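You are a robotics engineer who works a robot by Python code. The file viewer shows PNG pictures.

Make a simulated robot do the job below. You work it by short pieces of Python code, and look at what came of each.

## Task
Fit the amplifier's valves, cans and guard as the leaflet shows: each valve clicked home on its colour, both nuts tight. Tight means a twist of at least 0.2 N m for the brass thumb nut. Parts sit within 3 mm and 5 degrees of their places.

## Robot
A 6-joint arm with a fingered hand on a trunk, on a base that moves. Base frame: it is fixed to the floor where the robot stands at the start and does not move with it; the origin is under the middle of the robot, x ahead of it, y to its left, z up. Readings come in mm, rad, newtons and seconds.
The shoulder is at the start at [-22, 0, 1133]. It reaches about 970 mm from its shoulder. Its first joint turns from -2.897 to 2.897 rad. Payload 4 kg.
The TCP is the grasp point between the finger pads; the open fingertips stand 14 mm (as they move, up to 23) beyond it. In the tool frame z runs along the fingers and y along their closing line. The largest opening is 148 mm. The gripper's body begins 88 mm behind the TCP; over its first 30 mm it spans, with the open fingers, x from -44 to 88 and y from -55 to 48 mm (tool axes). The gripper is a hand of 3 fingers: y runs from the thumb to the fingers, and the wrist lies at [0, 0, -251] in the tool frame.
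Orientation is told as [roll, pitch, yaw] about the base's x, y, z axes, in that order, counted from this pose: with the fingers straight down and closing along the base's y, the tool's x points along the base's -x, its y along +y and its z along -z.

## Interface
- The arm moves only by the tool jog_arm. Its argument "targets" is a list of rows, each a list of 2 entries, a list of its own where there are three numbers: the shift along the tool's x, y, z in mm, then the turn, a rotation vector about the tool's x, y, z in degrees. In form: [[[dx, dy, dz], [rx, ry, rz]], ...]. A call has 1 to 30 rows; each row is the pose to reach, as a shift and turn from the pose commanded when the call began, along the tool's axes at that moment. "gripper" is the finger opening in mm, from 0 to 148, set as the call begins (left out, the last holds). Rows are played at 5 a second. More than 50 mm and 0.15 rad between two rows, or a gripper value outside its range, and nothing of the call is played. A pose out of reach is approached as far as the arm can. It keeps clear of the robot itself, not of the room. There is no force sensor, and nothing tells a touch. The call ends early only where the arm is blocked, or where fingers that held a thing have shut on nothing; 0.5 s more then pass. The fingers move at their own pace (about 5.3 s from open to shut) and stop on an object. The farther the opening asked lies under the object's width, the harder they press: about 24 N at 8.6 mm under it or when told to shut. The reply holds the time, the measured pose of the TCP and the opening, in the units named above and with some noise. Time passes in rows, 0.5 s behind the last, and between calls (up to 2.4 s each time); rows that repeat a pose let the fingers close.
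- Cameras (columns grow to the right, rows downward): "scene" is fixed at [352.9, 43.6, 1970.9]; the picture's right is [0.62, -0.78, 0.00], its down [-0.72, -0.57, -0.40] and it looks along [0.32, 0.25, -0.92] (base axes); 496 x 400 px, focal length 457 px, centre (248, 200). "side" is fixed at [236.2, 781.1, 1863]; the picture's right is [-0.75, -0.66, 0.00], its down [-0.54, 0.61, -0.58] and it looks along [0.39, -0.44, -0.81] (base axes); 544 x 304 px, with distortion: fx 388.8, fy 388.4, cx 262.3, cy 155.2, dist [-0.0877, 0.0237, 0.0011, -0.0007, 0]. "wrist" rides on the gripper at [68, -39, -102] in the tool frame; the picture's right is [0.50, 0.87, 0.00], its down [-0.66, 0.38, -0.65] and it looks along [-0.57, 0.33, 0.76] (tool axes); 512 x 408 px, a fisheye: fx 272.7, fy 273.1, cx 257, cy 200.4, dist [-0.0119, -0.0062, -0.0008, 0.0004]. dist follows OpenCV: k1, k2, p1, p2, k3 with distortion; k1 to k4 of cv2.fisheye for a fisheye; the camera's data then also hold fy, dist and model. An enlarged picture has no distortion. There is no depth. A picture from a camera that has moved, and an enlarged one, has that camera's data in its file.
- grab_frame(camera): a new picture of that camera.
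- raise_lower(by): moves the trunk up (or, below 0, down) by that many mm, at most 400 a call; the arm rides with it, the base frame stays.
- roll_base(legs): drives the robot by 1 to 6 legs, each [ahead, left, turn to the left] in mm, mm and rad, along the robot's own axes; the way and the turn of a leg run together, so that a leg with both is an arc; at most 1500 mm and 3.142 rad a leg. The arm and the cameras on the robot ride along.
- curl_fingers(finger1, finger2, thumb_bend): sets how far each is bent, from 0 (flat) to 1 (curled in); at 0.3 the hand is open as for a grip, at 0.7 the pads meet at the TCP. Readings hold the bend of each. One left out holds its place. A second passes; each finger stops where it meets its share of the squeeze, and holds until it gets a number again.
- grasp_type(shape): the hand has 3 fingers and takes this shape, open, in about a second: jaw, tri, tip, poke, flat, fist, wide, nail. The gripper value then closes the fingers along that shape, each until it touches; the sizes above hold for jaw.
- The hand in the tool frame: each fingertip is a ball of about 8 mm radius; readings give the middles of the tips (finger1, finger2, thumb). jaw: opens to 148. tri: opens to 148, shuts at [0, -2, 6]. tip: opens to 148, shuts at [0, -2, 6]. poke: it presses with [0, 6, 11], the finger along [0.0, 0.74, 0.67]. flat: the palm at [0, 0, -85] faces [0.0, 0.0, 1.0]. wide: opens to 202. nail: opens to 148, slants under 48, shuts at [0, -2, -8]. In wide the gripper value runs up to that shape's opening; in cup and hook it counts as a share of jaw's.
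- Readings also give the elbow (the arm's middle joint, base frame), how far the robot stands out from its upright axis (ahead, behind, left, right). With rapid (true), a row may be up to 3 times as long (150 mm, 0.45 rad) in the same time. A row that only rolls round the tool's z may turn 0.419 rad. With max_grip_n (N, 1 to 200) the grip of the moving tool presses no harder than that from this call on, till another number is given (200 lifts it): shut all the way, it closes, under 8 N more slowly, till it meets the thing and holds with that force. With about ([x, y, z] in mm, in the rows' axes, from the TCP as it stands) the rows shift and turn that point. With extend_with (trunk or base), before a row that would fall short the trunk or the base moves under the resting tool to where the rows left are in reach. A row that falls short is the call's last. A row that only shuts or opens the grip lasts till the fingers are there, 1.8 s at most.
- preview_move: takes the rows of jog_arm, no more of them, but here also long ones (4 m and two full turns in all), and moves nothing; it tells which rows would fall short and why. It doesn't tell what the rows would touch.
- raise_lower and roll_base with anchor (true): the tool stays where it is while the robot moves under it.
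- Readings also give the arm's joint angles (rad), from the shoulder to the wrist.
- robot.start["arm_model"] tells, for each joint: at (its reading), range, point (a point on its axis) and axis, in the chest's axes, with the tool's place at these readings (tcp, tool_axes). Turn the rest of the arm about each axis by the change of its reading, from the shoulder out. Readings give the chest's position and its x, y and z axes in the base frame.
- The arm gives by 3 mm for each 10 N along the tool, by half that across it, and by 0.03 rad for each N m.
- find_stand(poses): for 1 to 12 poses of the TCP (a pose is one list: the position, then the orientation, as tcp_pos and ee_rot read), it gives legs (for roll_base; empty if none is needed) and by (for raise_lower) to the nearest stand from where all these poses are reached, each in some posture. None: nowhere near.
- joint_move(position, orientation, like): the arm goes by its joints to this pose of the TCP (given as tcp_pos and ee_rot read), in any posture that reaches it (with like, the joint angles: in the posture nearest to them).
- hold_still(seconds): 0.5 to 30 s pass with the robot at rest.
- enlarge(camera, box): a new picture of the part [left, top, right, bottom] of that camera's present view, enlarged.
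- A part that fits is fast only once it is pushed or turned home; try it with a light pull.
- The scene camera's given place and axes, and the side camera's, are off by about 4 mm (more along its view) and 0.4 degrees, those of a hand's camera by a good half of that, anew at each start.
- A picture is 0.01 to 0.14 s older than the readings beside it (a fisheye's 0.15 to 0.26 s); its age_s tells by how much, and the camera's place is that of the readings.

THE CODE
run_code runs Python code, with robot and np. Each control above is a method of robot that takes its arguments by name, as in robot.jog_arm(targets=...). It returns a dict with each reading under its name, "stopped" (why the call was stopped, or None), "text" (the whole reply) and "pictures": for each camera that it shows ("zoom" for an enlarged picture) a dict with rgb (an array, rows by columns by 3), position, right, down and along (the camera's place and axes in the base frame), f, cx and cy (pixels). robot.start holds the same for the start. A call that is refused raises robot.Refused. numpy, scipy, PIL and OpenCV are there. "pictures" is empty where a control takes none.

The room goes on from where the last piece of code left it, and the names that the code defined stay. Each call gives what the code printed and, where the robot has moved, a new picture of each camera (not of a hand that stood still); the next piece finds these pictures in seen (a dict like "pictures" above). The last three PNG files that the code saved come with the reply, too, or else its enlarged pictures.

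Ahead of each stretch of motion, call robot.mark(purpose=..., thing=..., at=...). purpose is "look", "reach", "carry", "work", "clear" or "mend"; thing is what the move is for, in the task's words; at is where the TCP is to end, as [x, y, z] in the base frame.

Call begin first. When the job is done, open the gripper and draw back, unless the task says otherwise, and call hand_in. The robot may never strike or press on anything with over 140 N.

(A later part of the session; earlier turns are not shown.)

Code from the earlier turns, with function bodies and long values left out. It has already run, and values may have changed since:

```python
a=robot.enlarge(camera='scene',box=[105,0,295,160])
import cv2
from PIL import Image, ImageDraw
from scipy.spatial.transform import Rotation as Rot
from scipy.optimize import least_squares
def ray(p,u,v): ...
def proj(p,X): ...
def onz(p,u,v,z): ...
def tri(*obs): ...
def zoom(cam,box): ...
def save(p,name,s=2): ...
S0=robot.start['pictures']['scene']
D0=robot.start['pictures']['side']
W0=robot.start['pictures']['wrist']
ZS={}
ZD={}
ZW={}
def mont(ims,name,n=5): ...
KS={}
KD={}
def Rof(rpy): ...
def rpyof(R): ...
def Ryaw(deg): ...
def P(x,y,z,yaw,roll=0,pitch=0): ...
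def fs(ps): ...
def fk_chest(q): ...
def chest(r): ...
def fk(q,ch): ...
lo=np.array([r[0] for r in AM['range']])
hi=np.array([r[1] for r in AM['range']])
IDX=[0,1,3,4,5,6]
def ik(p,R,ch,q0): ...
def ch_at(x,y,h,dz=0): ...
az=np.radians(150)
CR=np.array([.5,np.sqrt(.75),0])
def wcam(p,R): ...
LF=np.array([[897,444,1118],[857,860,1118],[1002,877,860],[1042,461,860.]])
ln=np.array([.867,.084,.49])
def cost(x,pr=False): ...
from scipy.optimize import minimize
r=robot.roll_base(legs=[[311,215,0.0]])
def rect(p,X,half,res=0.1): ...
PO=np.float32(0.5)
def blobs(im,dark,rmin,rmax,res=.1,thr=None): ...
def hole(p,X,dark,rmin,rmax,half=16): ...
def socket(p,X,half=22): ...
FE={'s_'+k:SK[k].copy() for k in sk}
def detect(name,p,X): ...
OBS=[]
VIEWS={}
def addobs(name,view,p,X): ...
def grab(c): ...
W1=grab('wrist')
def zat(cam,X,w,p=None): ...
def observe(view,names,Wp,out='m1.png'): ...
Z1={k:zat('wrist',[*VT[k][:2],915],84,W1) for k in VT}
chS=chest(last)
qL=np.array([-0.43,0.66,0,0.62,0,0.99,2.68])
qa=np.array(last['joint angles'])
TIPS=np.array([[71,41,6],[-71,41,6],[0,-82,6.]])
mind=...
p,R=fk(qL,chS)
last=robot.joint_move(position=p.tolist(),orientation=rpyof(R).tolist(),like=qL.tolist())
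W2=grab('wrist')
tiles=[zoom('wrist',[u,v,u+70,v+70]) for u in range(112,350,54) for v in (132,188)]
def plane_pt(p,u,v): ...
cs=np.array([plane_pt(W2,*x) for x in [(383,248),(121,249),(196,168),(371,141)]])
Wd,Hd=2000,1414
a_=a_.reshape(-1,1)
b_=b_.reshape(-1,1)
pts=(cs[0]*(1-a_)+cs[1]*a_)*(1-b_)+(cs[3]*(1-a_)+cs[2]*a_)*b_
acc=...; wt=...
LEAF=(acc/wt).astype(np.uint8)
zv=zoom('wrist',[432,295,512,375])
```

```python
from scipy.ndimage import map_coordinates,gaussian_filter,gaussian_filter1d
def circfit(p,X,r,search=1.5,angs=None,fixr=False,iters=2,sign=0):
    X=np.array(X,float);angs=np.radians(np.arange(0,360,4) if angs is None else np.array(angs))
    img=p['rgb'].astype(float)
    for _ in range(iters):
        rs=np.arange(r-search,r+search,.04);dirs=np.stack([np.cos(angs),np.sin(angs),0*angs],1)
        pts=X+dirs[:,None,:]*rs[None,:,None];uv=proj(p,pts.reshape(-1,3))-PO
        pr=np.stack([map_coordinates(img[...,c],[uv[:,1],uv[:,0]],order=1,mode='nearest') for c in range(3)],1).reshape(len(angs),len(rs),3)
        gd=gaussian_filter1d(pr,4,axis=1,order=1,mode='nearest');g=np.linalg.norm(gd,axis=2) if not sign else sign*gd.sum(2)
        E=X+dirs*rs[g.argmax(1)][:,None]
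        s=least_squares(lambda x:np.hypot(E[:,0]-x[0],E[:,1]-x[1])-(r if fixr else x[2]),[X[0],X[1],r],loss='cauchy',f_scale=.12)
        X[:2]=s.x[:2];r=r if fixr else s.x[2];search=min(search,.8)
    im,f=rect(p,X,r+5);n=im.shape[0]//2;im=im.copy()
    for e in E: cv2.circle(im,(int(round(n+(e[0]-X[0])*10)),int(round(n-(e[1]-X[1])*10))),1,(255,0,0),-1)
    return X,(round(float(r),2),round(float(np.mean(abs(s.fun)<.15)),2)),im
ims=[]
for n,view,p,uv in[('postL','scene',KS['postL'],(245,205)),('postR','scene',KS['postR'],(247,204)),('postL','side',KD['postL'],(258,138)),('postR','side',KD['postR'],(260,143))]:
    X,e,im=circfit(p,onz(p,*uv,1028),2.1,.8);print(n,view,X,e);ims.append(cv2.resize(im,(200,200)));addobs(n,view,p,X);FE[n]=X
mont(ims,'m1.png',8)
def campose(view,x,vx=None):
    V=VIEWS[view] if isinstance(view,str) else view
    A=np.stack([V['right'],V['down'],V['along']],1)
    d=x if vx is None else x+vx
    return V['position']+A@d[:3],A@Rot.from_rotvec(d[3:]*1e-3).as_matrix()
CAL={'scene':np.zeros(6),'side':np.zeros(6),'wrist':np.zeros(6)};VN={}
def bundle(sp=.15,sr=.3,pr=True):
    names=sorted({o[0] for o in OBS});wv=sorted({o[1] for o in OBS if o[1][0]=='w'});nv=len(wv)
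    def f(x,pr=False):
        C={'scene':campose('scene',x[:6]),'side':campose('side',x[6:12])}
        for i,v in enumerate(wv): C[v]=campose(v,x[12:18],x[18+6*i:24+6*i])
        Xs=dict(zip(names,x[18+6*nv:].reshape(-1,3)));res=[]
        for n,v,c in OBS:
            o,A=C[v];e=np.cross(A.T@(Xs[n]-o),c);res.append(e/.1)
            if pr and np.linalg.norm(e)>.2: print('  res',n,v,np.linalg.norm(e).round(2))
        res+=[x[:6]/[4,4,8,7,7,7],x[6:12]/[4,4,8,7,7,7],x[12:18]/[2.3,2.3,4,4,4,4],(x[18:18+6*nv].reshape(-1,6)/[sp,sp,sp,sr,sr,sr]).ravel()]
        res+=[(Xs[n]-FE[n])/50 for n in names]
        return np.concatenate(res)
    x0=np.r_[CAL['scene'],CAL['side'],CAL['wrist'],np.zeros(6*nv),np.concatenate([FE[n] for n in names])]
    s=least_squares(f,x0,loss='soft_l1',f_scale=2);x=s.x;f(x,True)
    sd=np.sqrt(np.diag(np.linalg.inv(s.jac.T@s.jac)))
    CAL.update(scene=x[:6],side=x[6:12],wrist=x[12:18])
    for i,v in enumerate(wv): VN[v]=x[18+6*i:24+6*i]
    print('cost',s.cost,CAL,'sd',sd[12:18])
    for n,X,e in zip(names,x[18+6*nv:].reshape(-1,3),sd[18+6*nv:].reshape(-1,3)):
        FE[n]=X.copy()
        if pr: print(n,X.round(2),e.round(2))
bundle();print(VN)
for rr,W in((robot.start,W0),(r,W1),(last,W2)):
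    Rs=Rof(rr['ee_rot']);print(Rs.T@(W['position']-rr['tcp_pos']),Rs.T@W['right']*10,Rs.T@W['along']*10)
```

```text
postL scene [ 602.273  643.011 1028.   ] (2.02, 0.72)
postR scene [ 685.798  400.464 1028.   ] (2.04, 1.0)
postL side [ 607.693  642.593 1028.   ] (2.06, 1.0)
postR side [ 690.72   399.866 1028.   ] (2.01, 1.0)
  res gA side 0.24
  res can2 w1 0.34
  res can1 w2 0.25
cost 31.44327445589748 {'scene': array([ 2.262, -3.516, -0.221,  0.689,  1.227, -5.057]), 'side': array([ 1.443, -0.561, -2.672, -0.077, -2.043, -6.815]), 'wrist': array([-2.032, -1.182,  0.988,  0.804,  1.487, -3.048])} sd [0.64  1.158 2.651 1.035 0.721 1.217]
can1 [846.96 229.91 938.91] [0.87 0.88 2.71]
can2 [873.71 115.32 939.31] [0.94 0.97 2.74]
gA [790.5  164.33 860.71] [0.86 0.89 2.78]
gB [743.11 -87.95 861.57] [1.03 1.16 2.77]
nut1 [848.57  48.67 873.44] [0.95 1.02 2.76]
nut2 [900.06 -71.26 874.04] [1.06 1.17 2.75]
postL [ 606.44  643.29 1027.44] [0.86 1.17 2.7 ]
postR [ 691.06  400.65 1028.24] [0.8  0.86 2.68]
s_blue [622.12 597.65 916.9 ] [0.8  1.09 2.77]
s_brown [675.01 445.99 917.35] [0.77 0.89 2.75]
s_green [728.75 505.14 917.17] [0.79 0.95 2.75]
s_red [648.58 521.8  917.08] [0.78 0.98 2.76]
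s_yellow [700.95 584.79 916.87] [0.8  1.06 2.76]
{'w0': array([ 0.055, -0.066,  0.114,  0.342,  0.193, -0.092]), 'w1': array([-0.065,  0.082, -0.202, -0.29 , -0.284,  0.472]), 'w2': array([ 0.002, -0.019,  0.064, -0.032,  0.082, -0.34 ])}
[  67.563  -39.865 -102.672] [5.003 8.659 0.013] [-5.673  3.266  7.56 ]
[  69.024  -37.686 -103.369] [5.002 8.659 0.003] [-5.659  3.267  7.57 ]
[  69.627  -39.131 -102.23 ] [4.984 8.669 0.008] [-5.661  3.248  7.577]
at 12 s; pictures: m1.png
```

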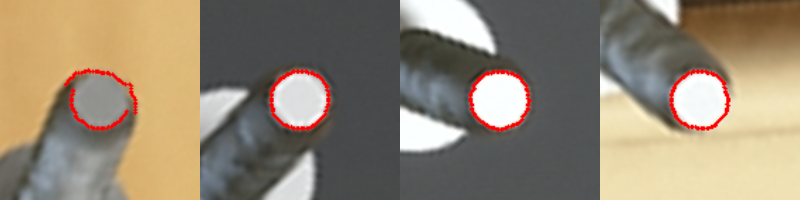

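```python
EQ=[('gA','gB'),('postL','postR'),('can1','can2'),('nut1','nut2')]+[('s_red','s_'+k) for k in('blue','brown','green','yellow')]
def bundle(sp=.12,sr=.25,pr=True):
    names=sorted({o[0] for o in OBS});wv=sorted({o[1] for o in OBS if o[1][0]=='w'});nv=len(wv)
    def f(x,pr=False):
        C={'scene':campose('scene',x[:6]),'side':campose('side',x[6:12])}
        for i,v in enumerate(wv): C[v]=campose(v,x[12:18],x[18+6*i:24+6*i])
        Xs=dict(zip(names,x[18+6*nv:].reshape(-1,3)))
        E=np.cross(np.array([C[v][1].T@(Xs[n]-C[v][0]) for n,v,c in OBS]),np.array([o[2] for o in OBS]));res=[E.ravel()/.1]
        if pr: print('res',[(o[0],o[1],round(float(e),2)) for o,e in zip(OBS,np.linalg.norm(E,axis=1)) if e>.2])
        res+=[x[:6]/[4,4,8,7,7,7],x[6:12]/[4,4,8,7,7,7],x[12:18]/[2.3,2.3,4,4,4,4],(x[18:18+6*nv].reshape(-1,6)/[sp,sp,sp,sr,sr,sr]).ravel()]
        res+=[(Xs[n]-FE[n])/50 for n in names]+[[(Xs[a][2]-Xs[b][2])/.1 for a,b in EQ]]
        return np.concatenate(res)
    x0=np.r_[CAL['scene'],CAL['side'],CAL['wrist'],np.concatenate([VN.get(v,np.zeros(6)) for v in wv]),np.concatenate([FE[n] for n in names])]
    s=least_squares(f,x0,loss='soft_l1',f_scale=2,max_nfev=25);x=s.x;f(x,True)
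    sd=np.sqrt(np.diag(np.linalg.inv(s.jac.T@s.jac)))
    CAL.update(scene=x[:6],side=x[6:12],wrist=x[12:18])
    for i,v in enumerate(wv): VN[v]=x[18+6*i:24+6*i]
    print('cost',round(s.cost,1),CAL,'sd',sd[12:18])
    for n,X,e in zip(names,x[18+6*nv:].reshape(-1,3),sd[18+6*nv:].reshape(-1,3)):
        FE[n]=X.copy()
        if pr: print(n,X.round(2),e.round(2))
bundle()
def cal(p):
    if p.get('cal'): return p
    cam='scene' if np.allclose(p['position'],S0['position']) else 'side' if np.allclose(p['position'],D0['position']) else 'wrist'
    o,A=campose(p,CAL[cam]);q=dict(p);q.update(position=o,right=A[:,0],down=A[:,1],along=A[:,2],cal=cam);return q
def edgepts(X,ax,feats,sh,o):
    # feats: ('c',r,h,half angle about the near side) or ('s',r,h0,h1)
    g=lambda v:sh[v] if isinstance(v,str) else v
    d=o-X;e1=d-ax*(d@ax);D=np.linalg.norm(e1);e1/=D;e2=np.cross(ax,e1);Ps=[];Ts=[]
    for ft in feats:
        r=g(ft[1])
        if ft[0]=='c':
            a=np.radians(np.linspace(-ft[3],ft[3],int(ft[3]/3)))[:,None]
            Ps.append(X+ax*g(ft[2])+r*(np.cos(a)*e1+np.sin(a)*e2));Ts.append(-np.sin(a)*e1+np.cos(a)*e2)
        else:
            a=np.arccos(min(r/D,1));h=np.linspace(g(ft[2]),g(ft[3]),12)[:,None]
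            for s in(1,-1): Ps.append(X+ax*h+r*(np.cos(a)*e1+s*np.sin(a)*e2));Ts.append(np.tile(ax,(12,1)))
    return np.concatenate(Ps),np.concatenate(Ts)
def revfit(pics,X,feats,sh,free=(),tilt=(0,0),fixz=False,fixtilt=False,search=(2.5,1.5,.8,.5),zsd=None):
    pics=[cal(p) for p in pics];sh=dict(sh);x=np.r_[X,tilt,[sh[k] for k in free]].astype(float);x00=x.copy()
    fl=feats if isinstance(feats[0],list) else [feats]*len(pics)
    sm=[gaussian_filter(p['rgb'].astype(float),(.8,.8,0)) for p in pics]
    def un(x):
        ax=np.array([np.tan(np.radians(x[3])),np.tan(np.radians(x[4])),1]);s=dict(sh);s.update(zip(free,x[5:]));return x[:3],ax/np.linalg.norm(ax),s
    for sr in search:
        M=[]
        for p,im,ft in zip(pics,sm,fl):
            X_,ax,s_=un(x);Pp,T=edgepts(X_,ax,ft,s_,p['position']);uv=proj(p,Pp);t=proj(p,Pp+.1*T)-uv;t/=np.linalg.norm(t,axis=1)[:,None];n=np.stack([-t[:,1],t[:,0]],1)
            sc=p['f']/((X_-p['position'])@p['along']);ss=np.arange(-sr*sc-1,sr*sc+1,.25)
            Q=uv[:,None]+n[:,None]*ss[None,:,None]-PO
            pr=sum(np.stack([map_coordinates(im[...,c],[Q[...,1]+k*t[:,1:2],Q[...,0]+k*t[:,0:1]],order=1,mode='nearest') for c in range(3)],2) for k in(-1.5,0,1.5))/3
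            g=np.linalg.norm(gaussian_filter1d(pr,2,axis=1,order=1,mode='nearest'),axis=2)*4;j=g.argmax(1)
            H,W=im.shape[:2];w=(j>1)&(j<len(ss)-2)&(g.max(1)>2.5)&(uv[:,0]>3)&(uv[:,0]<W-3)&(uv[:,1]>3)&(uv[:,1]<H-3)
            M.append((uv+n*ss[j][:,None],n,w/sc))
        def f(x):
            X_,ax,s_=un(x)
            rs=[((proj(p,edgepts(X_,ax,ft,s_,p['position'])[0])-m[0])*m[1]).sum(1)*m[2] for p,m,ft in zip(pics,M,fl)]
            rs=np.concatenate(rs);c=max(.08,sr/6);rs=np.sign(rs)*c*np.sqrt(np.log1p((rs/c)**2))
            return np.r_[rs,(x-x00)*np.r_[.01,.01,100 if fixz else .01,[100 if fixtilt else .01]*2,[.01]*len(free)]]
        s=least_squares(f,x,x_scale=1,diff_step=None);x=s.x
    ims=[];X_,ax,s_=un(x);q=[]
    for p,m,ft in zip(pics,M,fl):
        im=p['rgb'].copy();uv=proj(p,edgepts(X_,ax,ft,s_,p['position'])[0]);e=abs(((uv-m[0])*m[1]).sum(1)*m[2]);good=(e<.2)&(m[2]>0);q.append(round(float(good.mean()),2))
        for u,gd in zip(uv,good): cv2.circle(im,(int(round(u[0]-.5)),int(round(u[1]-.5))),1,(0,255,255) if gd else (255,0,255),-1)
        ims.append(im)
    return dict(X=X_.copy(),ax=ax,tilt=x[3:5].copy(),sh={k:round(float(v),2) for k,v in s_.items()},q=q,ims=ims)
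# rough sizes from the red valve
print('apex',tri((cal(ZS['red']),252,152),(cal(ZD['red']),273,77),(cal(Z1['red']),273,383)))
print('apex g',tri((cal(ZS['green']),746-496,188),(cal(ZD['green']),817-544,117),(cal(Z1['green']),755-512,315)))
save(ZD['red'],'m1.png',3);save(ZW['brown'],'m2.png',1);save(ZD['brown'],'m3.png',3)
```

```text
res [('nut2', 'side', 0.26), ('gA', 'side', 0.26), ('can2', 'w1', 0.34), ('nut2', 'w1', 0.24)]
cost 42.0 {'scene': array([ 2.648, -2.712,  0.49 ,  1.588,  0.884, -3.602]), 'side': array([ 1.651, -1.797, -1.091, -0.883, -2.228, -5.19 ]), 'wrist': array([-1.691, -1.501,  1.011, -0.17 ,  1.689, -1.723])} sd [0.619 1.141 2.654 0.903 0.694 1.097]
can1 [846.56 229.84 939.59] [0.86 0.86 2.73]
can2 [873.23 115.36 939.63] [0.92 0.94 2.74]
gA [790.04 164.46 861.45] [0.85 0.87 2.79]
gB [742.7  -87.49 861.47] [0.99 1.13 2.78]
nut1 [848.01  48.9  873.85] [0.93 0.98 2.76]
nut2 [899.55 -71.01 873.96] [1.03 1.12 2.76]
postL [ 606.76  642.67 1028.84] [0.84 1.13 2.69]
postR [ 691.11  400.39 1028.87] [0.79 0.85 2.69]
s_blue [622.46 597.25 918.24] [0.79 1.07 2.76]
s_brown [675.09 445.82 918.33] [0.76 0.89 2.75]
s_green [728.82 504.81 918.28] [0.78 0.94 2.75]
s_red [648.78 521.52 918.27] [0.77 0.97 2.75]
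s_yellow [701.15 584.32 918.21] [0.79 1.04 2.75]
apex (array([653.512, 258.242, 959.811]), [0.1, 0.5, 0.6])
apex g (array([660.588, 173.645, 929.428]), [0.4, 0.5, 0.9])
at 12 s; pictures: m1.png, m2.png, m3.png
```

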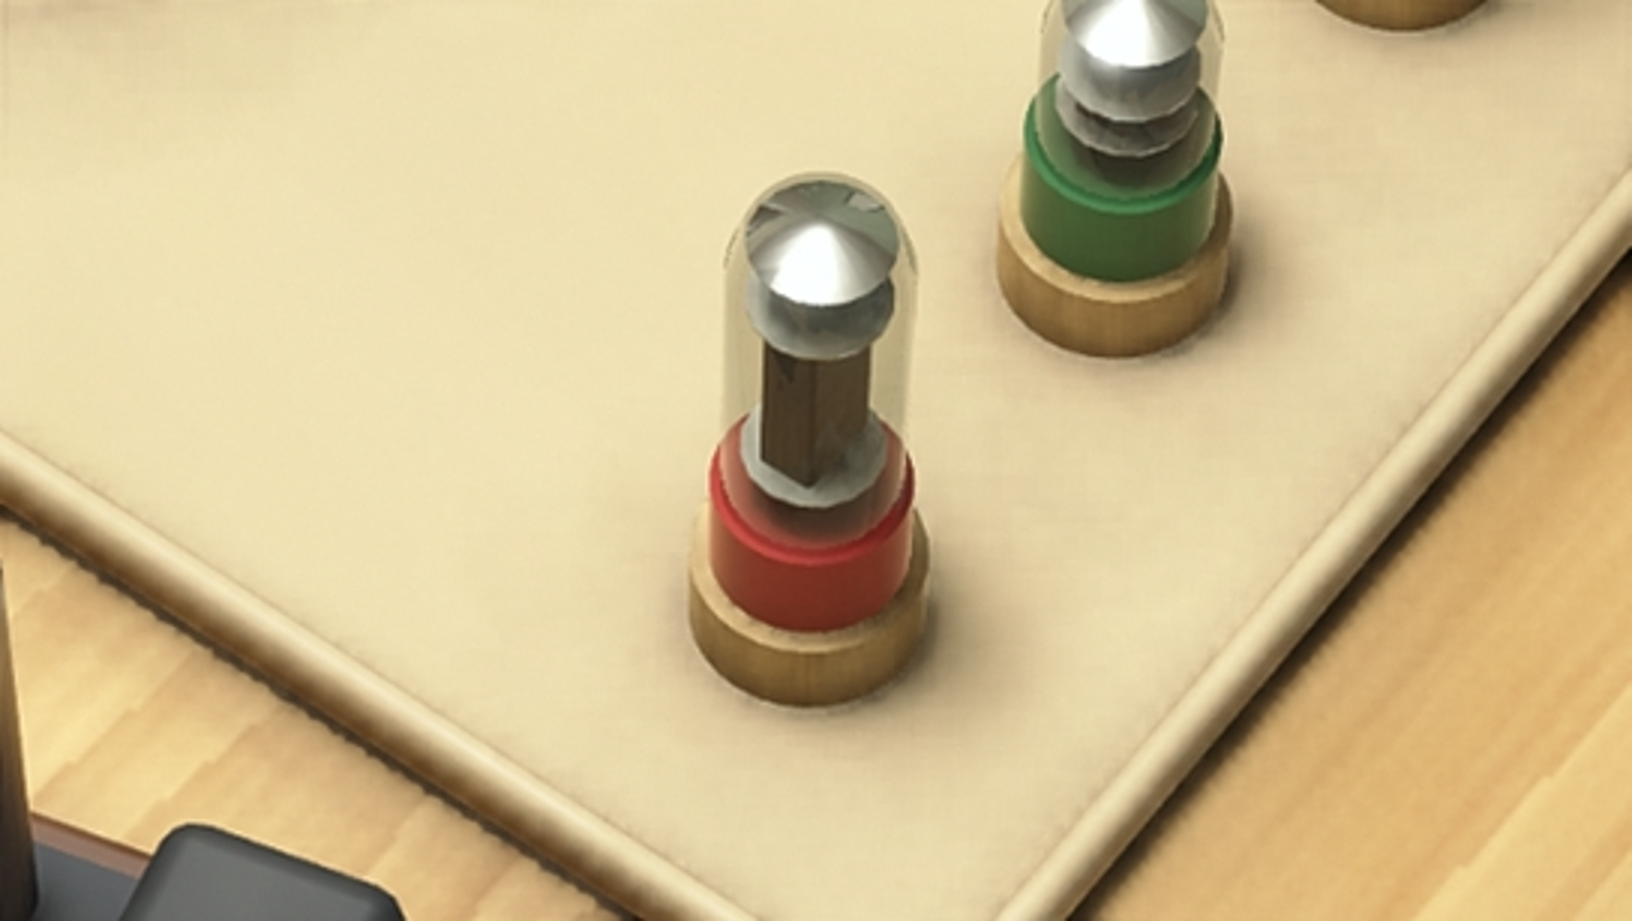

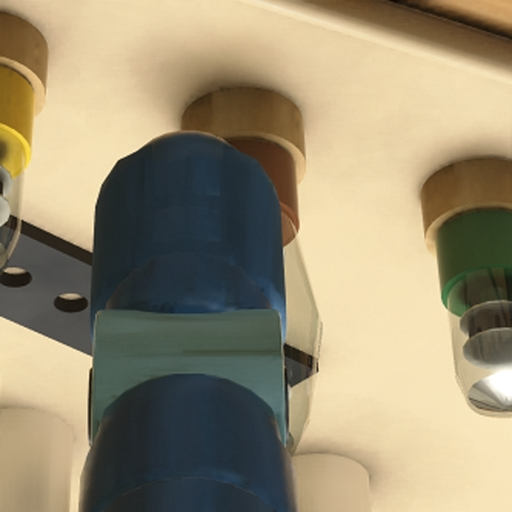

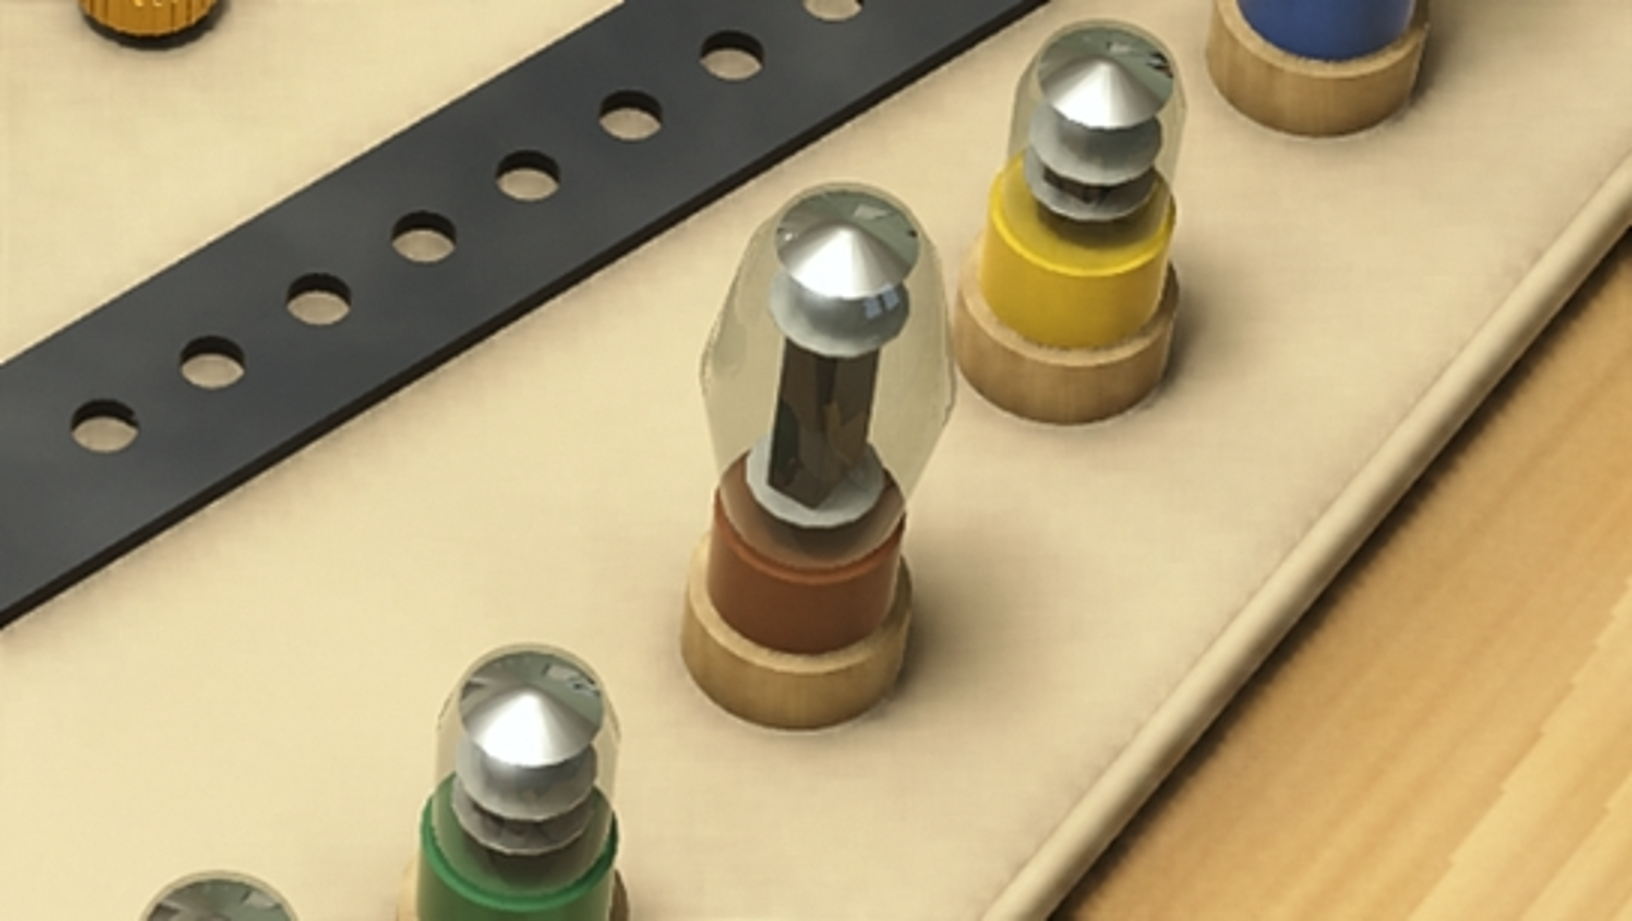

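```python
def rh(p,u,v,X):
    # radius and height where the ray passes nearest a vertical axis
    o,d=ray(cal(p),u,v);t=((X[:2]-o[:2])@d[:2])/(d[:2]@d[:2]);Q=o+d*t;return round(float(np.linalg.norm(Q[:2]-X[:2])),1),round(float(Q[2]),1)
def oncyl(p,u,v,X,r,ax=np.array([0,0,1.])):
    o,d=ray(cal(p),u,v);m=o-X;m2=m-ax*(m@ax);d2=d-ax*(d@ax);a=d2@d2;b=m2@d2;c=m2@m2-r*r
    t=(-b-np.sqrt(max(b*b-a*c,0)))/a;return o+d*t
Xr=np.array([653.5,258.2,873])
print('base r',rh(ZD['red'],712/3,520/3,Xr),rh(ZD['red'],913/3,520/3,Xr),'glass',rh(ZD['red'],722/3,300/3,Xr),rh(ZD['red'],918/3,300/3,Xr))
print('base bottom',oncyl(ZD['red'],810/3,632/3,Xr,16),'top',oncyl(ZD['red'],812/3,564/3,Xr,16),'ring foot',oncyl(ZD['red'],808/3,706/3,Xr,19.3),'cap',oncyl(ZD['red'],821/3,304/3,Xr,11.3))
VF=[('c','rb',0,75),('s','rb',4,19),('c','rc','hc',178)]
VP={};ims=[]
g0={'red':(653.5,258.2),'green':(660.6,173.6),'brown':(667.7,89),'yellow':(674.8,4.4),'blue':(681.9,-80.2)}
for k in g0:
    pics=[ZS[k],ZD[k]]+([ZW[k]] if k!='brown' else [])+([Z1[k]] if k!='blue' else [])
    f=revfit(pics,[*g0[k],873],VF,dict(rb=16,rc=11.3,hc=53 if k in('green','yellow') else 83),free=('rb','rc','hc'))
    print(k,f['X'],f['tilt'],f['sh'],f['q']);VP[k]=f
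    if k in('red','yellow'): ims+=f['ims']
mont(ims,'m1.png',4)
Xb=VP['brown']['X'];print('brown profile',[rh(ZD['brown'],u/3,v/3,Xb) for u,v in[(701,370),(953,395),(748,222),(940,250),(722,485)]])
A1=a0=zoom('side',[185,170,275,280]);save(A1,'m2.png',2)
```

```text
base r (15.2, 883.2) (16.4, 885.8) glass (14.6, 942.3) (15.0, 944.6)
base bottom [642.746 270.047 876.204] top [642.873 270.161 895.336] ring foot [640.52  272.483 859.917] cap [646.126 266.763 957.569]
red [653.411 257.864 874.849] [0.051 0.18 ] {'rb': 15.77, 'rc': 11.5, 'hc': 82.85} [0.66, 0.76, 0.86, 0.11]
green [660.208 172.863 874.928] [0.281 0.447] {'rb': 15.83, 'rc': 11.51, 'hc': 52.8} [0.56, 0.59, 0.93, 0.22]
brown [666.923  88.282 876.259] [0.214 0.131] {'rb': 15.87, 'rc': 11.53, 'hc': 85.9} [0.6, 0.8, 0.4]
yellow [674.903   3.51  872.472] [-0.874  0.006] {'rb': 15.74, 'rc': 11.56, 'hc': 55.63} [0.37, 0.56, 0.65, 0.37]
blue [681.261 -81.271 875.034] [-0.155 -0.102] {'rb': 15.64, 'rc': 11.48, 'hc': 83.03} [0.32, 0.6, 0.78]
brown profile [(20.9, 927.7), (20.3, 929.7), (16.3, 964.6), (14.6, 963.8), (15.2, 899.2)]
at 12 s; pictures: m2.png
```

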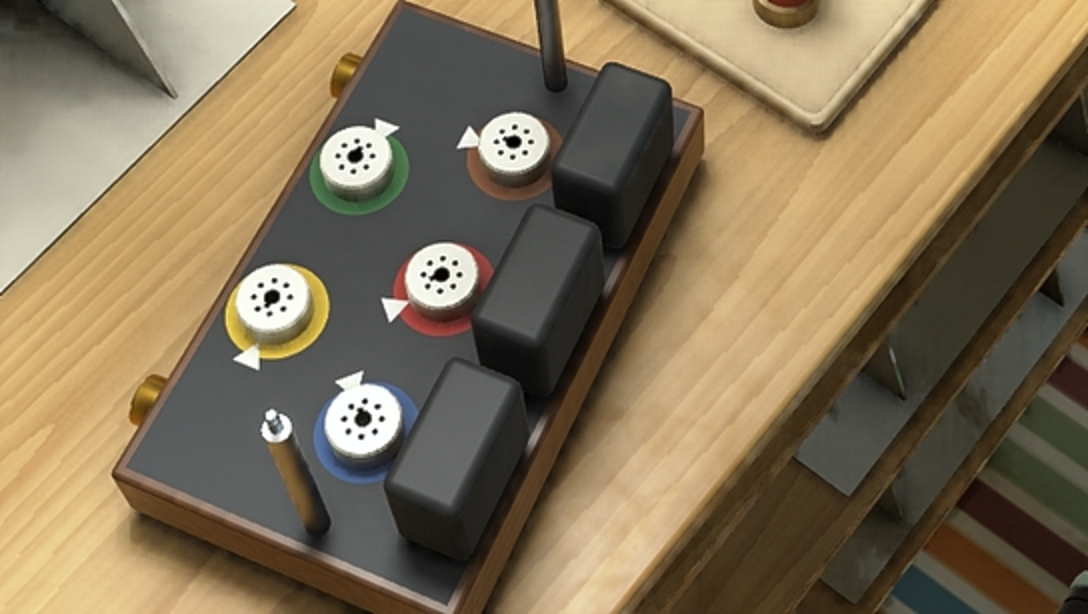

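View /workdir/runs/start0/m1.png

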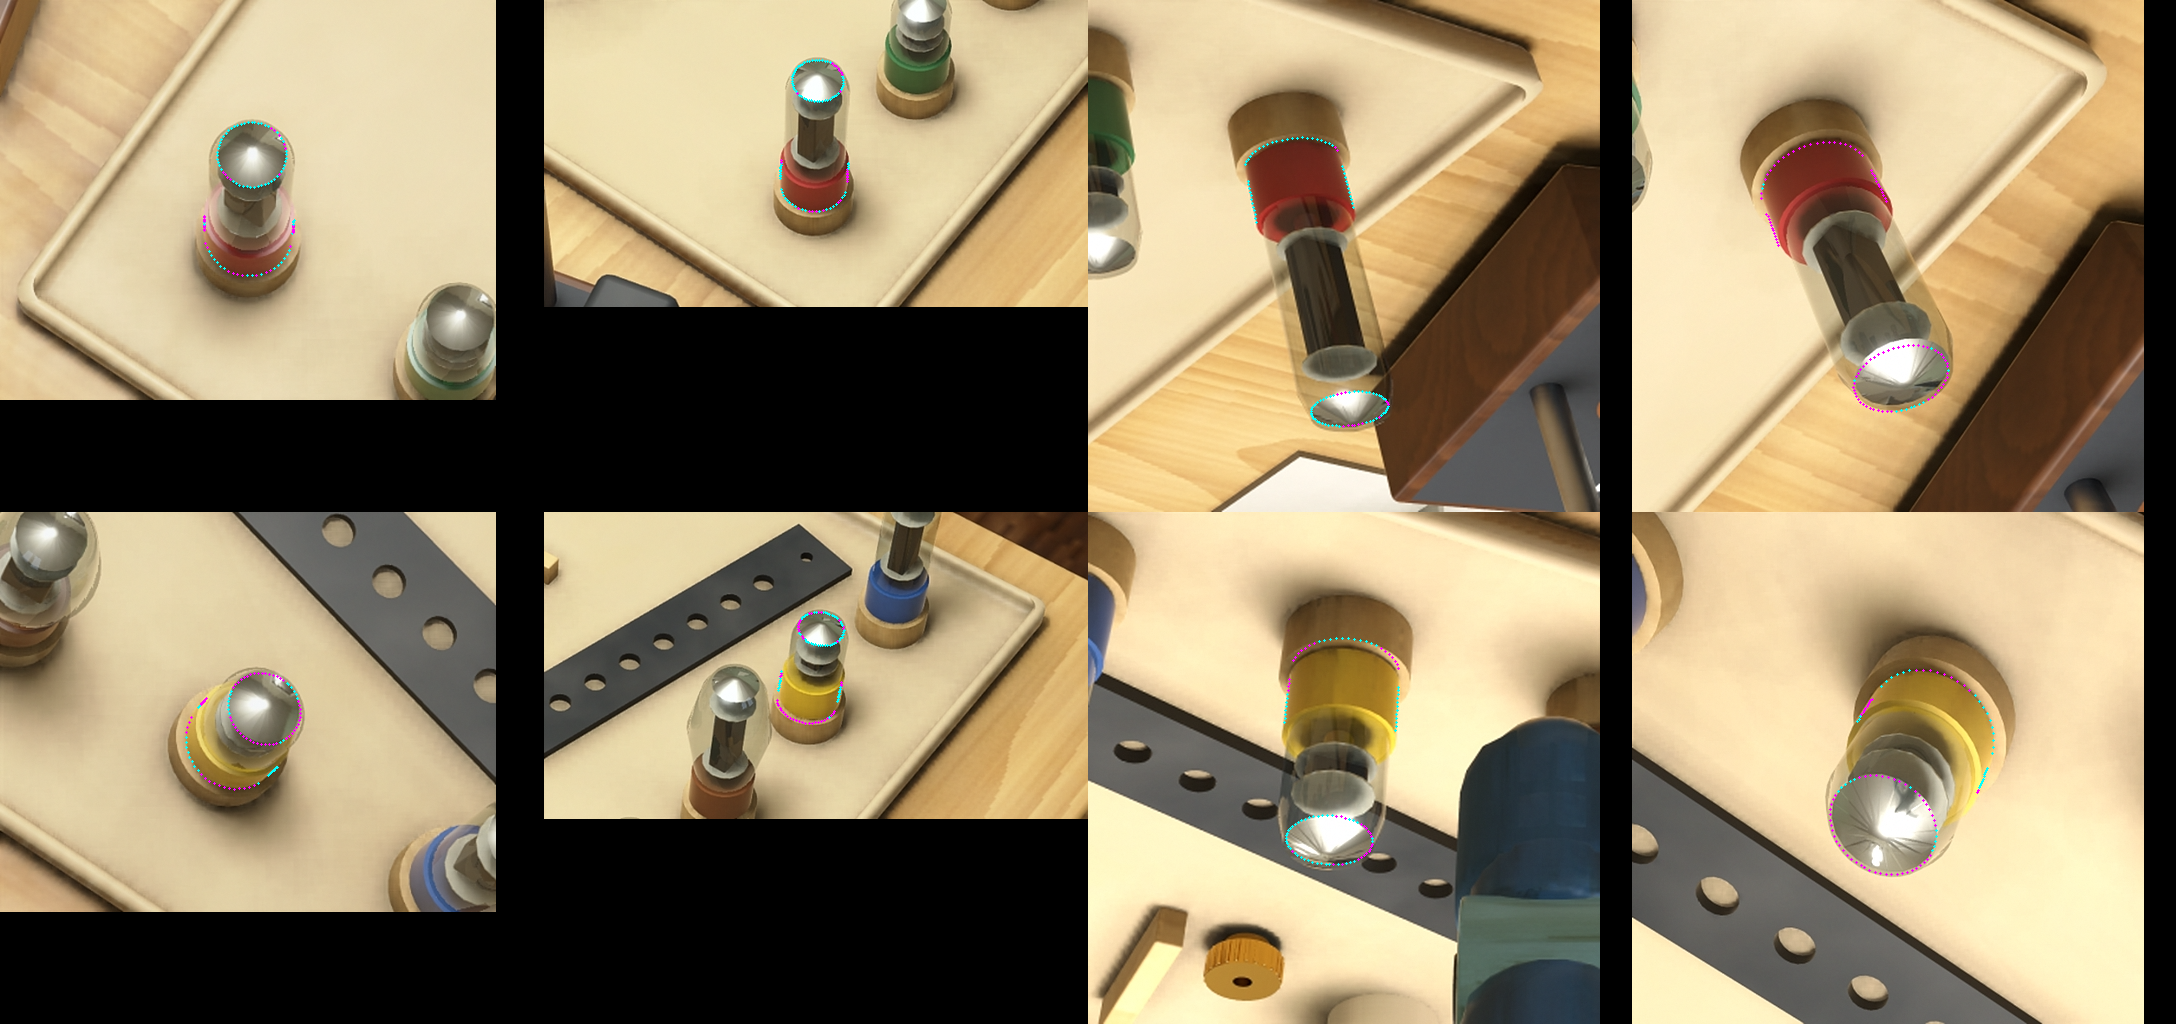

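```python
def uncal(p): return p
def addcirc(name,view,p,r,search=1.5,**kw):
    pc=cal(p);X,e,im=circfit(pc,FE[name],r,search,iters=3,**kw)
    VIEWS.setdefault(view,{k:np.array(p[k]) for k in('position','right','down','along')})
    if e[1]>.45: addobs(name,view,pc,X)
    print(name,view,(X-FE[name])[:2],e);return cv2.resize(im,(200,200))
ims=[]
for k in g0:
    f=VP[k];FE['cap_'+k]=f['X']+f['ax']*f['sh']['hc']
    for view,p in(('scene',ZS[k]),('side',ZD[k]),('w0',ZW[k]),('w1',Z1[k])):
        if (k,view) in(('brown','w0'),('blue','w1')): continue
        ims.append(addcirc('cap_'+k,view,p,11.5,1.0 if view!='w1' else 2,fixr=True))
mont(ims,'m1.png',9)
EQ+=[('cap_red','cap_blue'),('cap_green','cap_yellow')]
bundle();print(VN)
zs2={k:zat('wrist',VP[k]['X']+[0,0,12],36,W2) for k in('red','green','brown')}
mont(list(zs2.values()),'m2.png',3)
```

```text
cap_red scene [ 0.094 -0.066] (11.5, 0.88)
cap_red side [-0.083  0.02 ] (11.5, 0.74)
cap_red w0 [0.033 0.128] (11.5, 0.54)
cap_red w1 [-0.963  0.492] (11.5, 0.36)
cap_green scene [0.046 0.048] (11.5, 0.81)
cap_green side [-0.13  -0.082] (11.5, 0.8)
cap_green w0 [-0.026 -0.066] (11.5, 0.63)
cap_green w1 [-1.308 -0.812] (11.5, 0.9)
cap_brown scene [0.138 0.068] (11.5, 0.86)
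cap_brown side [-0.172  0.016] (11.5, 0.73)
cap_brown w1 [ 0.019 -0.023] (11.5, 0.42)
cap_yellow scene [0.338 0.424] (11.5, 0.72)
cap_yellow side [-0.164 -0.016] (11.5, 0.66)
cap_yellow w0 [ 0.075 -0.178] (11.5, 0.62)
cap_yellow w1 [-0.623  0.038] (11.5, 0.82)
cap_blue scene [0.35  0.561] (11.5, 0.88)
cap_blue side [-0.108  0.008] (11.5, 0.67)
cap_blue w0 [ 0.05  -0.045] (11.5, 0.69)
res [('gA', 'scene', 0.2), ('gA', 'side', 0.25), ('gB', 'scene', 0.33), ('can2', 'w1', 0.21), ('gA', 'w2', 0.22), ('cap_green', 'w1', 0.29), ('cap_yellow', 'scene', 0.2)]
cost 65.6 {'scene': array([ 0.45 ,  1.461, -0.372,  4.805,  2.652, -2.961]), 'side': array([ 3.468, -0.442, -1.453, -0.054, -3.453, -3.307]), 'wrist': array([-1.003, -1.437,  0.584,  0.539,  0.67 , -0.207])} sd [0.6   1.04  2.611 0.729 0.627 0.877]
can1 [846.21 229.51 939.36] [0.82 0.84 2.6 ]
can2 [872.82 114.88 939.38] [0.86 0.86 2.6 ]
cap_blue [680.13 -81.41 957.54] [0.91 0.9  2.59]
cap_brown [666.43  88.25 961.57] [0.83 0.85 2.59]
cap_green [659.67 173.1  927.38] [0.8  0.82 2.59]
cap_red [652.79 258.   957.44] [0.77 0.82 2.59]
cap_yellow [673.34   3.44 927.48] [0.87 0.87 2.59]
gA [789.7  164.28 861.21] [0.83 0.83 2.62]
gB [741.97 -87.73 861.16] [0.94 0.9  2.62]
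nut1 [847.65  48.49 873.47] [0.89 0.87 2.62]
nut2 [899.08 -71.62 873.55] [0.98 0.91 2.62]
postL [ 606.28  642.75 1028.72] [0.81 0.91 2.57]
postR [ 690.43  400.29 1028.74] [0.77 0.82 2.57]
s_blue [622.27 597.41 918.05] [0.77 0.9  2.6 ]
s_brown [674.79 445.82 918.11] [0.75 0.84 2.59]
s_green [728.66 504.8  918.11] [0.76 0.86 2.59]
s_red [648.53 521.6  918.07] [0.76 0.86 2.59]
s_yellow [701.04 584.4  918.05] [0.77 0.89 2.6 ]
{'w0': array([ 0.151, -0.135,  0.146,  0.65 ,  0.743, -0.02 ]), 'w1': array([-0.147,  0.124, -0.118, -0.187, -0.705,  1.082]), 'w2': array([-0.005,  0.004, -0.019, -0.243, -0.004, -0.88 ])}
at 12 s; pictures: m1.png, m2.png
```

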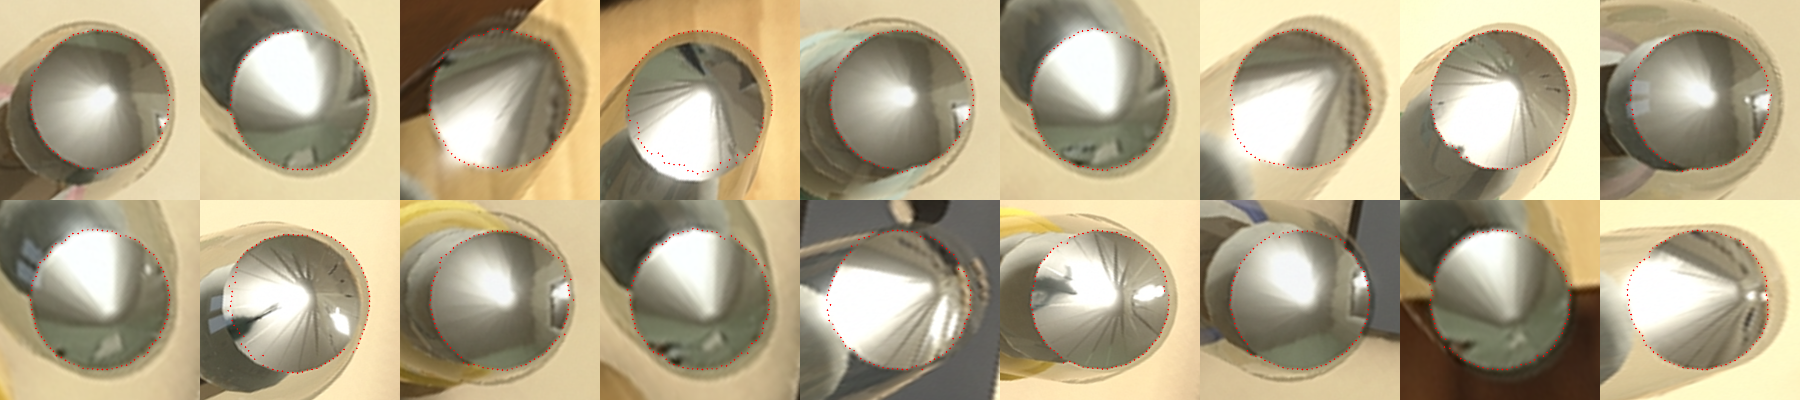

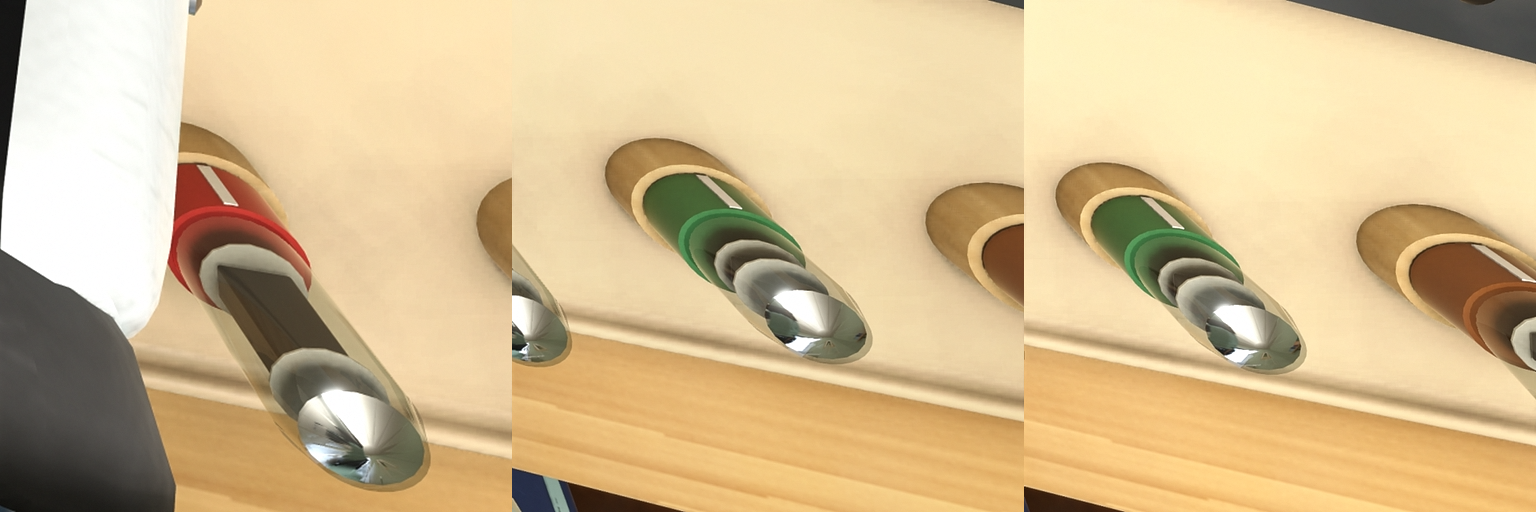

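```python
def stripe(p,X,ax=np.array([0,0,1.]),r=16.1,hs=(4,15)):
    p=cal(p);d=p['position']-X;a0=np.degrees(np.arctan2(d[1],d[0]));A=a0+np.arange(-88,88,.2);a=np.radians(A)
    e1=np.array([1.,0,0]);e1-=ax*(e1@ax);e1/=np.linalg.norm(e1);e2=np.cross(ax,e1);h=np.linspace(24,-2,130)
    pts=X+ax*h[:,None,None]+r*(np.cos(a)[None,:,None]*e1+np.sin(a)[None,:,None]*e2)
    uv=proj(p,pts.reshape(-1,3)).reshape(len(h),len(a),2).astype(np.float32)-PO
    im=cv2.remap(p['rgb'],uv[...,0],uv[...,1],cv2.INTER_CUBIC)
    f=im[(h>hs[0])&(h<hs[1])].astype(float);s=(f.min(2)).mean(0)
    k=gaussian_filter1d(s,15)-gaussian_filter1d(s,60);k[:60]=k[-60:]=-99;j=k.argmax()
    l0=np.median(s[max(j-70,0):j-40]);r0=np.median(s[j+40:j+70]);pk=np.median(s[j-8:j+9]);l=j;rr=j
    while l>0 and s[l]>(pk+l0)/2:l-=1
    while rr<len(s)-1 and s[rr]>(pk+r0)/2:rr+=1
    im=im.copy();im[:,l]=im[:,rr]=(0,255,255)
    return round(float((A[l]+A[rr])/2),1),round(float(A[rr]-A[l]),1),round(float(a0)),im
ims=[]
for k in('red','green','brown','yellow'):
    X=np.r_[FE['cap_'+k][:2],874.6];s=stripe(zs2[k] if k in('red','green') else zv,X);print(k,s[:3]);ims.append(s[3])
mont(ims,'m1.png',1)
A0=a['pictures']['zoom']
# amplifier frame
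ca,sa=np.cos(np.radians(19)),np.sin(np.radians(19));AX=np.array([ca,sa,0]);AY=np.array([-sa,ca,0])
def amp(X): d=np.array(X)-FE['s_red'];return np.array([d@AX,d@AY,X[2]]).round(1)
for z in(945,950,955,960): print(z,amp(onz(cal(A1),383/2,478/2,z)),amp(onz(cal(A1),455/2,356/2,z)),amp(onz(cal(KS['brown']),335,718-400,z)),amp(onz(cal(KS['brown']),42,628-400,z)))
print('deck',amp(tri((cal(KS['green']),891-496,251),(cal(KD['green']),840-544,71))[0]))
h1=zoom('side',[45,0,175,100]);save(h1,'m2.png',2)
```

```text
red (5.7, 11.6, 32)
green (6.8, 11.6, 42)
brown (8.2, 11.6, 50)
yellow (9.9, 10.0, 57)
945 [-30.4 109.7 945. ] [-33.5  45.1 945. ] [ -28.6 -114.4  945. ] [-30.  -48.5 945. ]
950 [-32.  111.2 950. ] [-35.   46.9 950. ] [ -30.6 -115.5  950. ] [-32. -50. 950.]
955 [-33.5 112.6 955. ] [-36.5  48.8 955. ] [ -32.5 -116.7  955. ] [-34.  -51.5 955. ]
960 [-35.  114.1 960. ] [-38.   50.6 960. ] [ -34.5 -117.9  960. ] [-35.9 -53.  960. ]
deck [ 77.6 -72.2 903.1]
at 12 s; pictures: m1.png, m2.png
```

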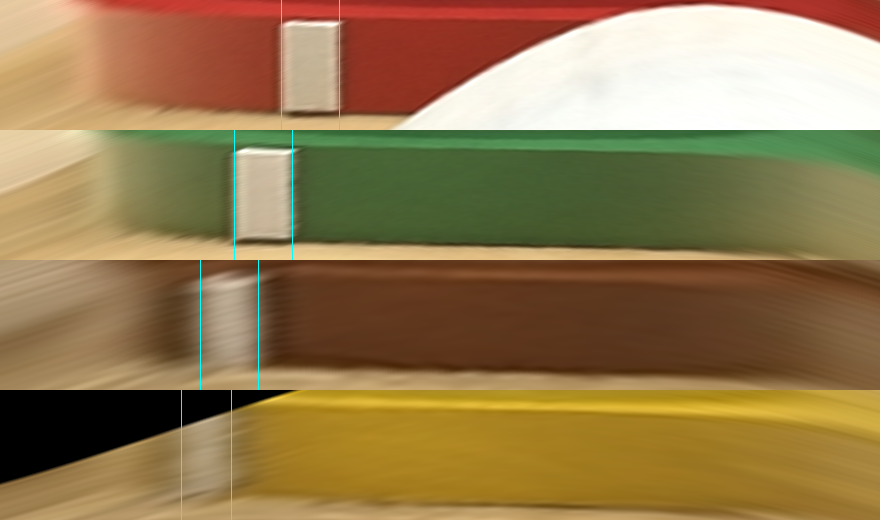

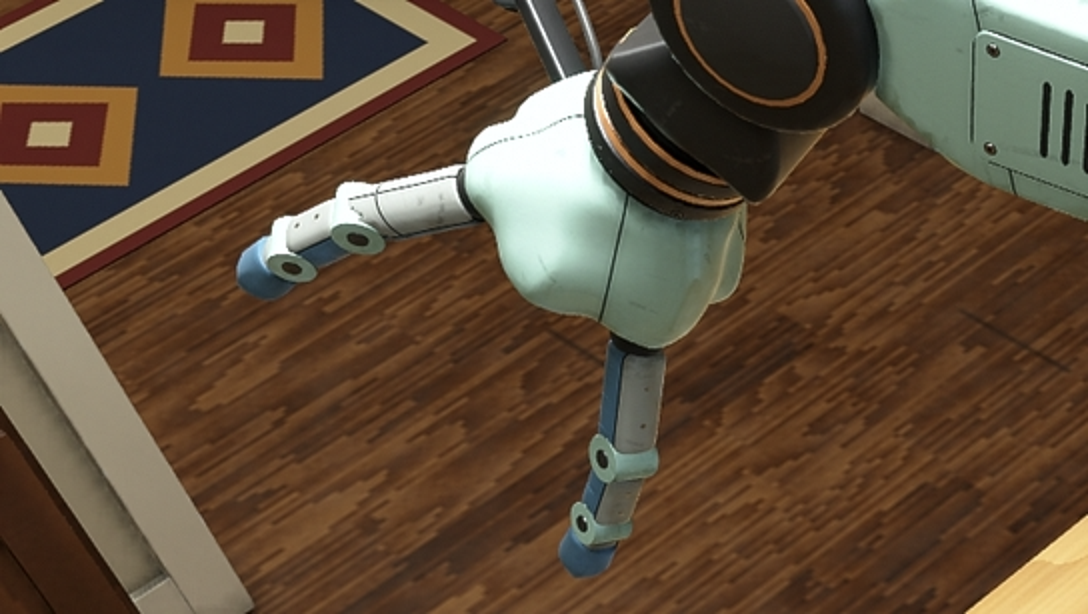

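```python
from scipy.spatial.transform import Slerp
CP=np.array([67.9,-39.2,-102.2])
tilt=np.radians(40.86);CA=np.array([np.sin(tilt)*np.cos(az),np.sin(tilt)*np.sin(az),np.cos(tilt)]);CD=np.cross(CA,CR)
CM=np.stack([CR,CD,CA],1)
def toolpose(W):
    R=Rot.from_matrix(np.stack([W['right'],W['down'],W['along']],1)@CM.T).as_matrix();return W['position']-R@CP,R
CMD=list(fk(qL,chS));LOG=[]
def state(r,pr=True):
    global last,W,TP,TR
    last=r;W=r['pictures'].get('wrist') or grab('wrist');TP,TR=toolpose(W)
    LOG.append((r['time'],CMD[0].copy(),CMD[1].copy(),TP,TR,np.array(r['tcp_pos']),np.array(r['ee_rot']),r['joint angles']))
    if pr: print('t',r['time'],'tcp',TP.round(2),'rpy',np.degrees(rpyof(TR)).round(2),'| off',(TP-CMD[0]).round(2),np.degrees(Rot.from_matrix(TR@CMD[1].T).as_rotvec()).round(2),'| w',r['width'],r['fingertips'],'q',r['joint angles'],'stop',r['stopped'])
def rows_of(poses):
    return [[(CMD[1].T@(p-CMD[0])).round(3).tolist(),np.degrees(Rot.from_matrix(CMD[1].T@R).as_rotvec()).round(4).tolist()] for p,R in poses]
def play(poses,**kw):
    r=robot.jog_arm(targets=rows_of(poses),**kw)
    CMD[:]=[np.array(poses[-1][0],float),poses[-1][1]]
    state(r)
    if r['stopped']: print(r['text'])
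    return r
def path(wps,v=40,w=.13,blend=3,start=None):
    # wps: (pos,R[,speed]); corners are rounded and the ends eased by a moving mean over `blend` rows
    p0,Ra=start or CMD;T=[0];Ps=[np.array(p0,float)];Rs=[Ra]
    for wp in wps:
        p=np.array(wp[0],float);R=Rs[-1] if wp[1] is None else wp[1];vv=wp[2] if len(wp)>2 else v
        T.append(T[-1]+max(np.linalg.norm(p-Ps[-1])/vv,Rot.from_matrix(R@Rs[-1].T).magnitude()/w,1e-3));Ps.append(p);Rs.append(R)
    Ps=np.array(Ps);sl=Slerp(T,Rot.from_matrix(Rs));n=int(np.ceil(T[-1]+blend));out=[]
    for t in np.arange(1,n+1)*(T[-1]+blend)/n:
        ts=np.clip(t-np.linspace(0,blend,21),0,T[-1])
        out.append((np.array([np.interp(ts,T,Ps[:,i]).mean() for i in range(3)]),sl(ts).mean().as_matrix()))
    return out
def check(poses,pr=False):
    q=np.array(last['joint angles']);ch=chest(last);Q=[]
    for p,R in poses:
        q,e=ik(p,R,ch,q);Q.append(q);assert e<1,('reach',p)
        if pr: print(p.round(),np.degrees(rpyof(R)).round(),q.round(2))
    Q=np.array(Q);m=np.minimum(Q-lo,hi-Q)[:,IDX].min(0);print(len(poses),'rows; joint margins',m.round(2));assert m.min()>.03
    t=robot.preview_move(targets=rows_of(poses[:30]))['text'];print(t)
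state(last)
VX={k:np.r_[FE['cap_'+k][:2],874.6] for k in g0}
Rb=Ryaw(-173);Rm=Slerp([0,1],Rot.from_matrix([CMD[1],Rb]))(.55).as_matrix()
ps=path([([820,210,1215],Rm),([*VX['blue'][:2],1050],Rb),([*VX['blue'][:2],995],Rb,25)],v=42,blend=4)
check(ps)
robot.mark(purpose='reach',thing='blue valve',at=[680,-81,936])
play(ps,gripper=52);
```

```text
t 11.9 tcp [ 967.18  506.45 1292.12] rpy [-41.21  15.   134.05] | off [ 0.67 -0.7   0.96] [-0.06  0.13 -0.27] | w 147.7 [[71.0, 40.5, 5.7], [-71.2, 41.0, 5.7], [-0.3, -81.4, 6.0]] q [-0.431, 0.667, 0.0, 0.604, -0.005, 1.002, 2.688] stop None
23 rows; joint margins [2.3  1.42 0.62 2.58 0.85 0.34]
every row is in reach
fingertips at the last pose, as now bent (base frame): [[756.0, -113.0, 989.0], [615.0, -131.0, 989.0], [670.0, 0.0, 989.0]]
t 16.7 tcp [680.75 -80.66 995.05] rpy [   0.18    0.07 -172.75] | off [0.61 0.75 0.05] [-0.17 -0.09  0.25] | w 52.0 [[29.3, 16.4, 6.5], [-29.5, 16.3, 5.9], [0.3, -34.0, 5.8]] q [0.56, 0.421, 0.0, 1.74, 0.086, 0.874, 0.838] stop None
at 17 s; pictures: scene, wrist, side
```

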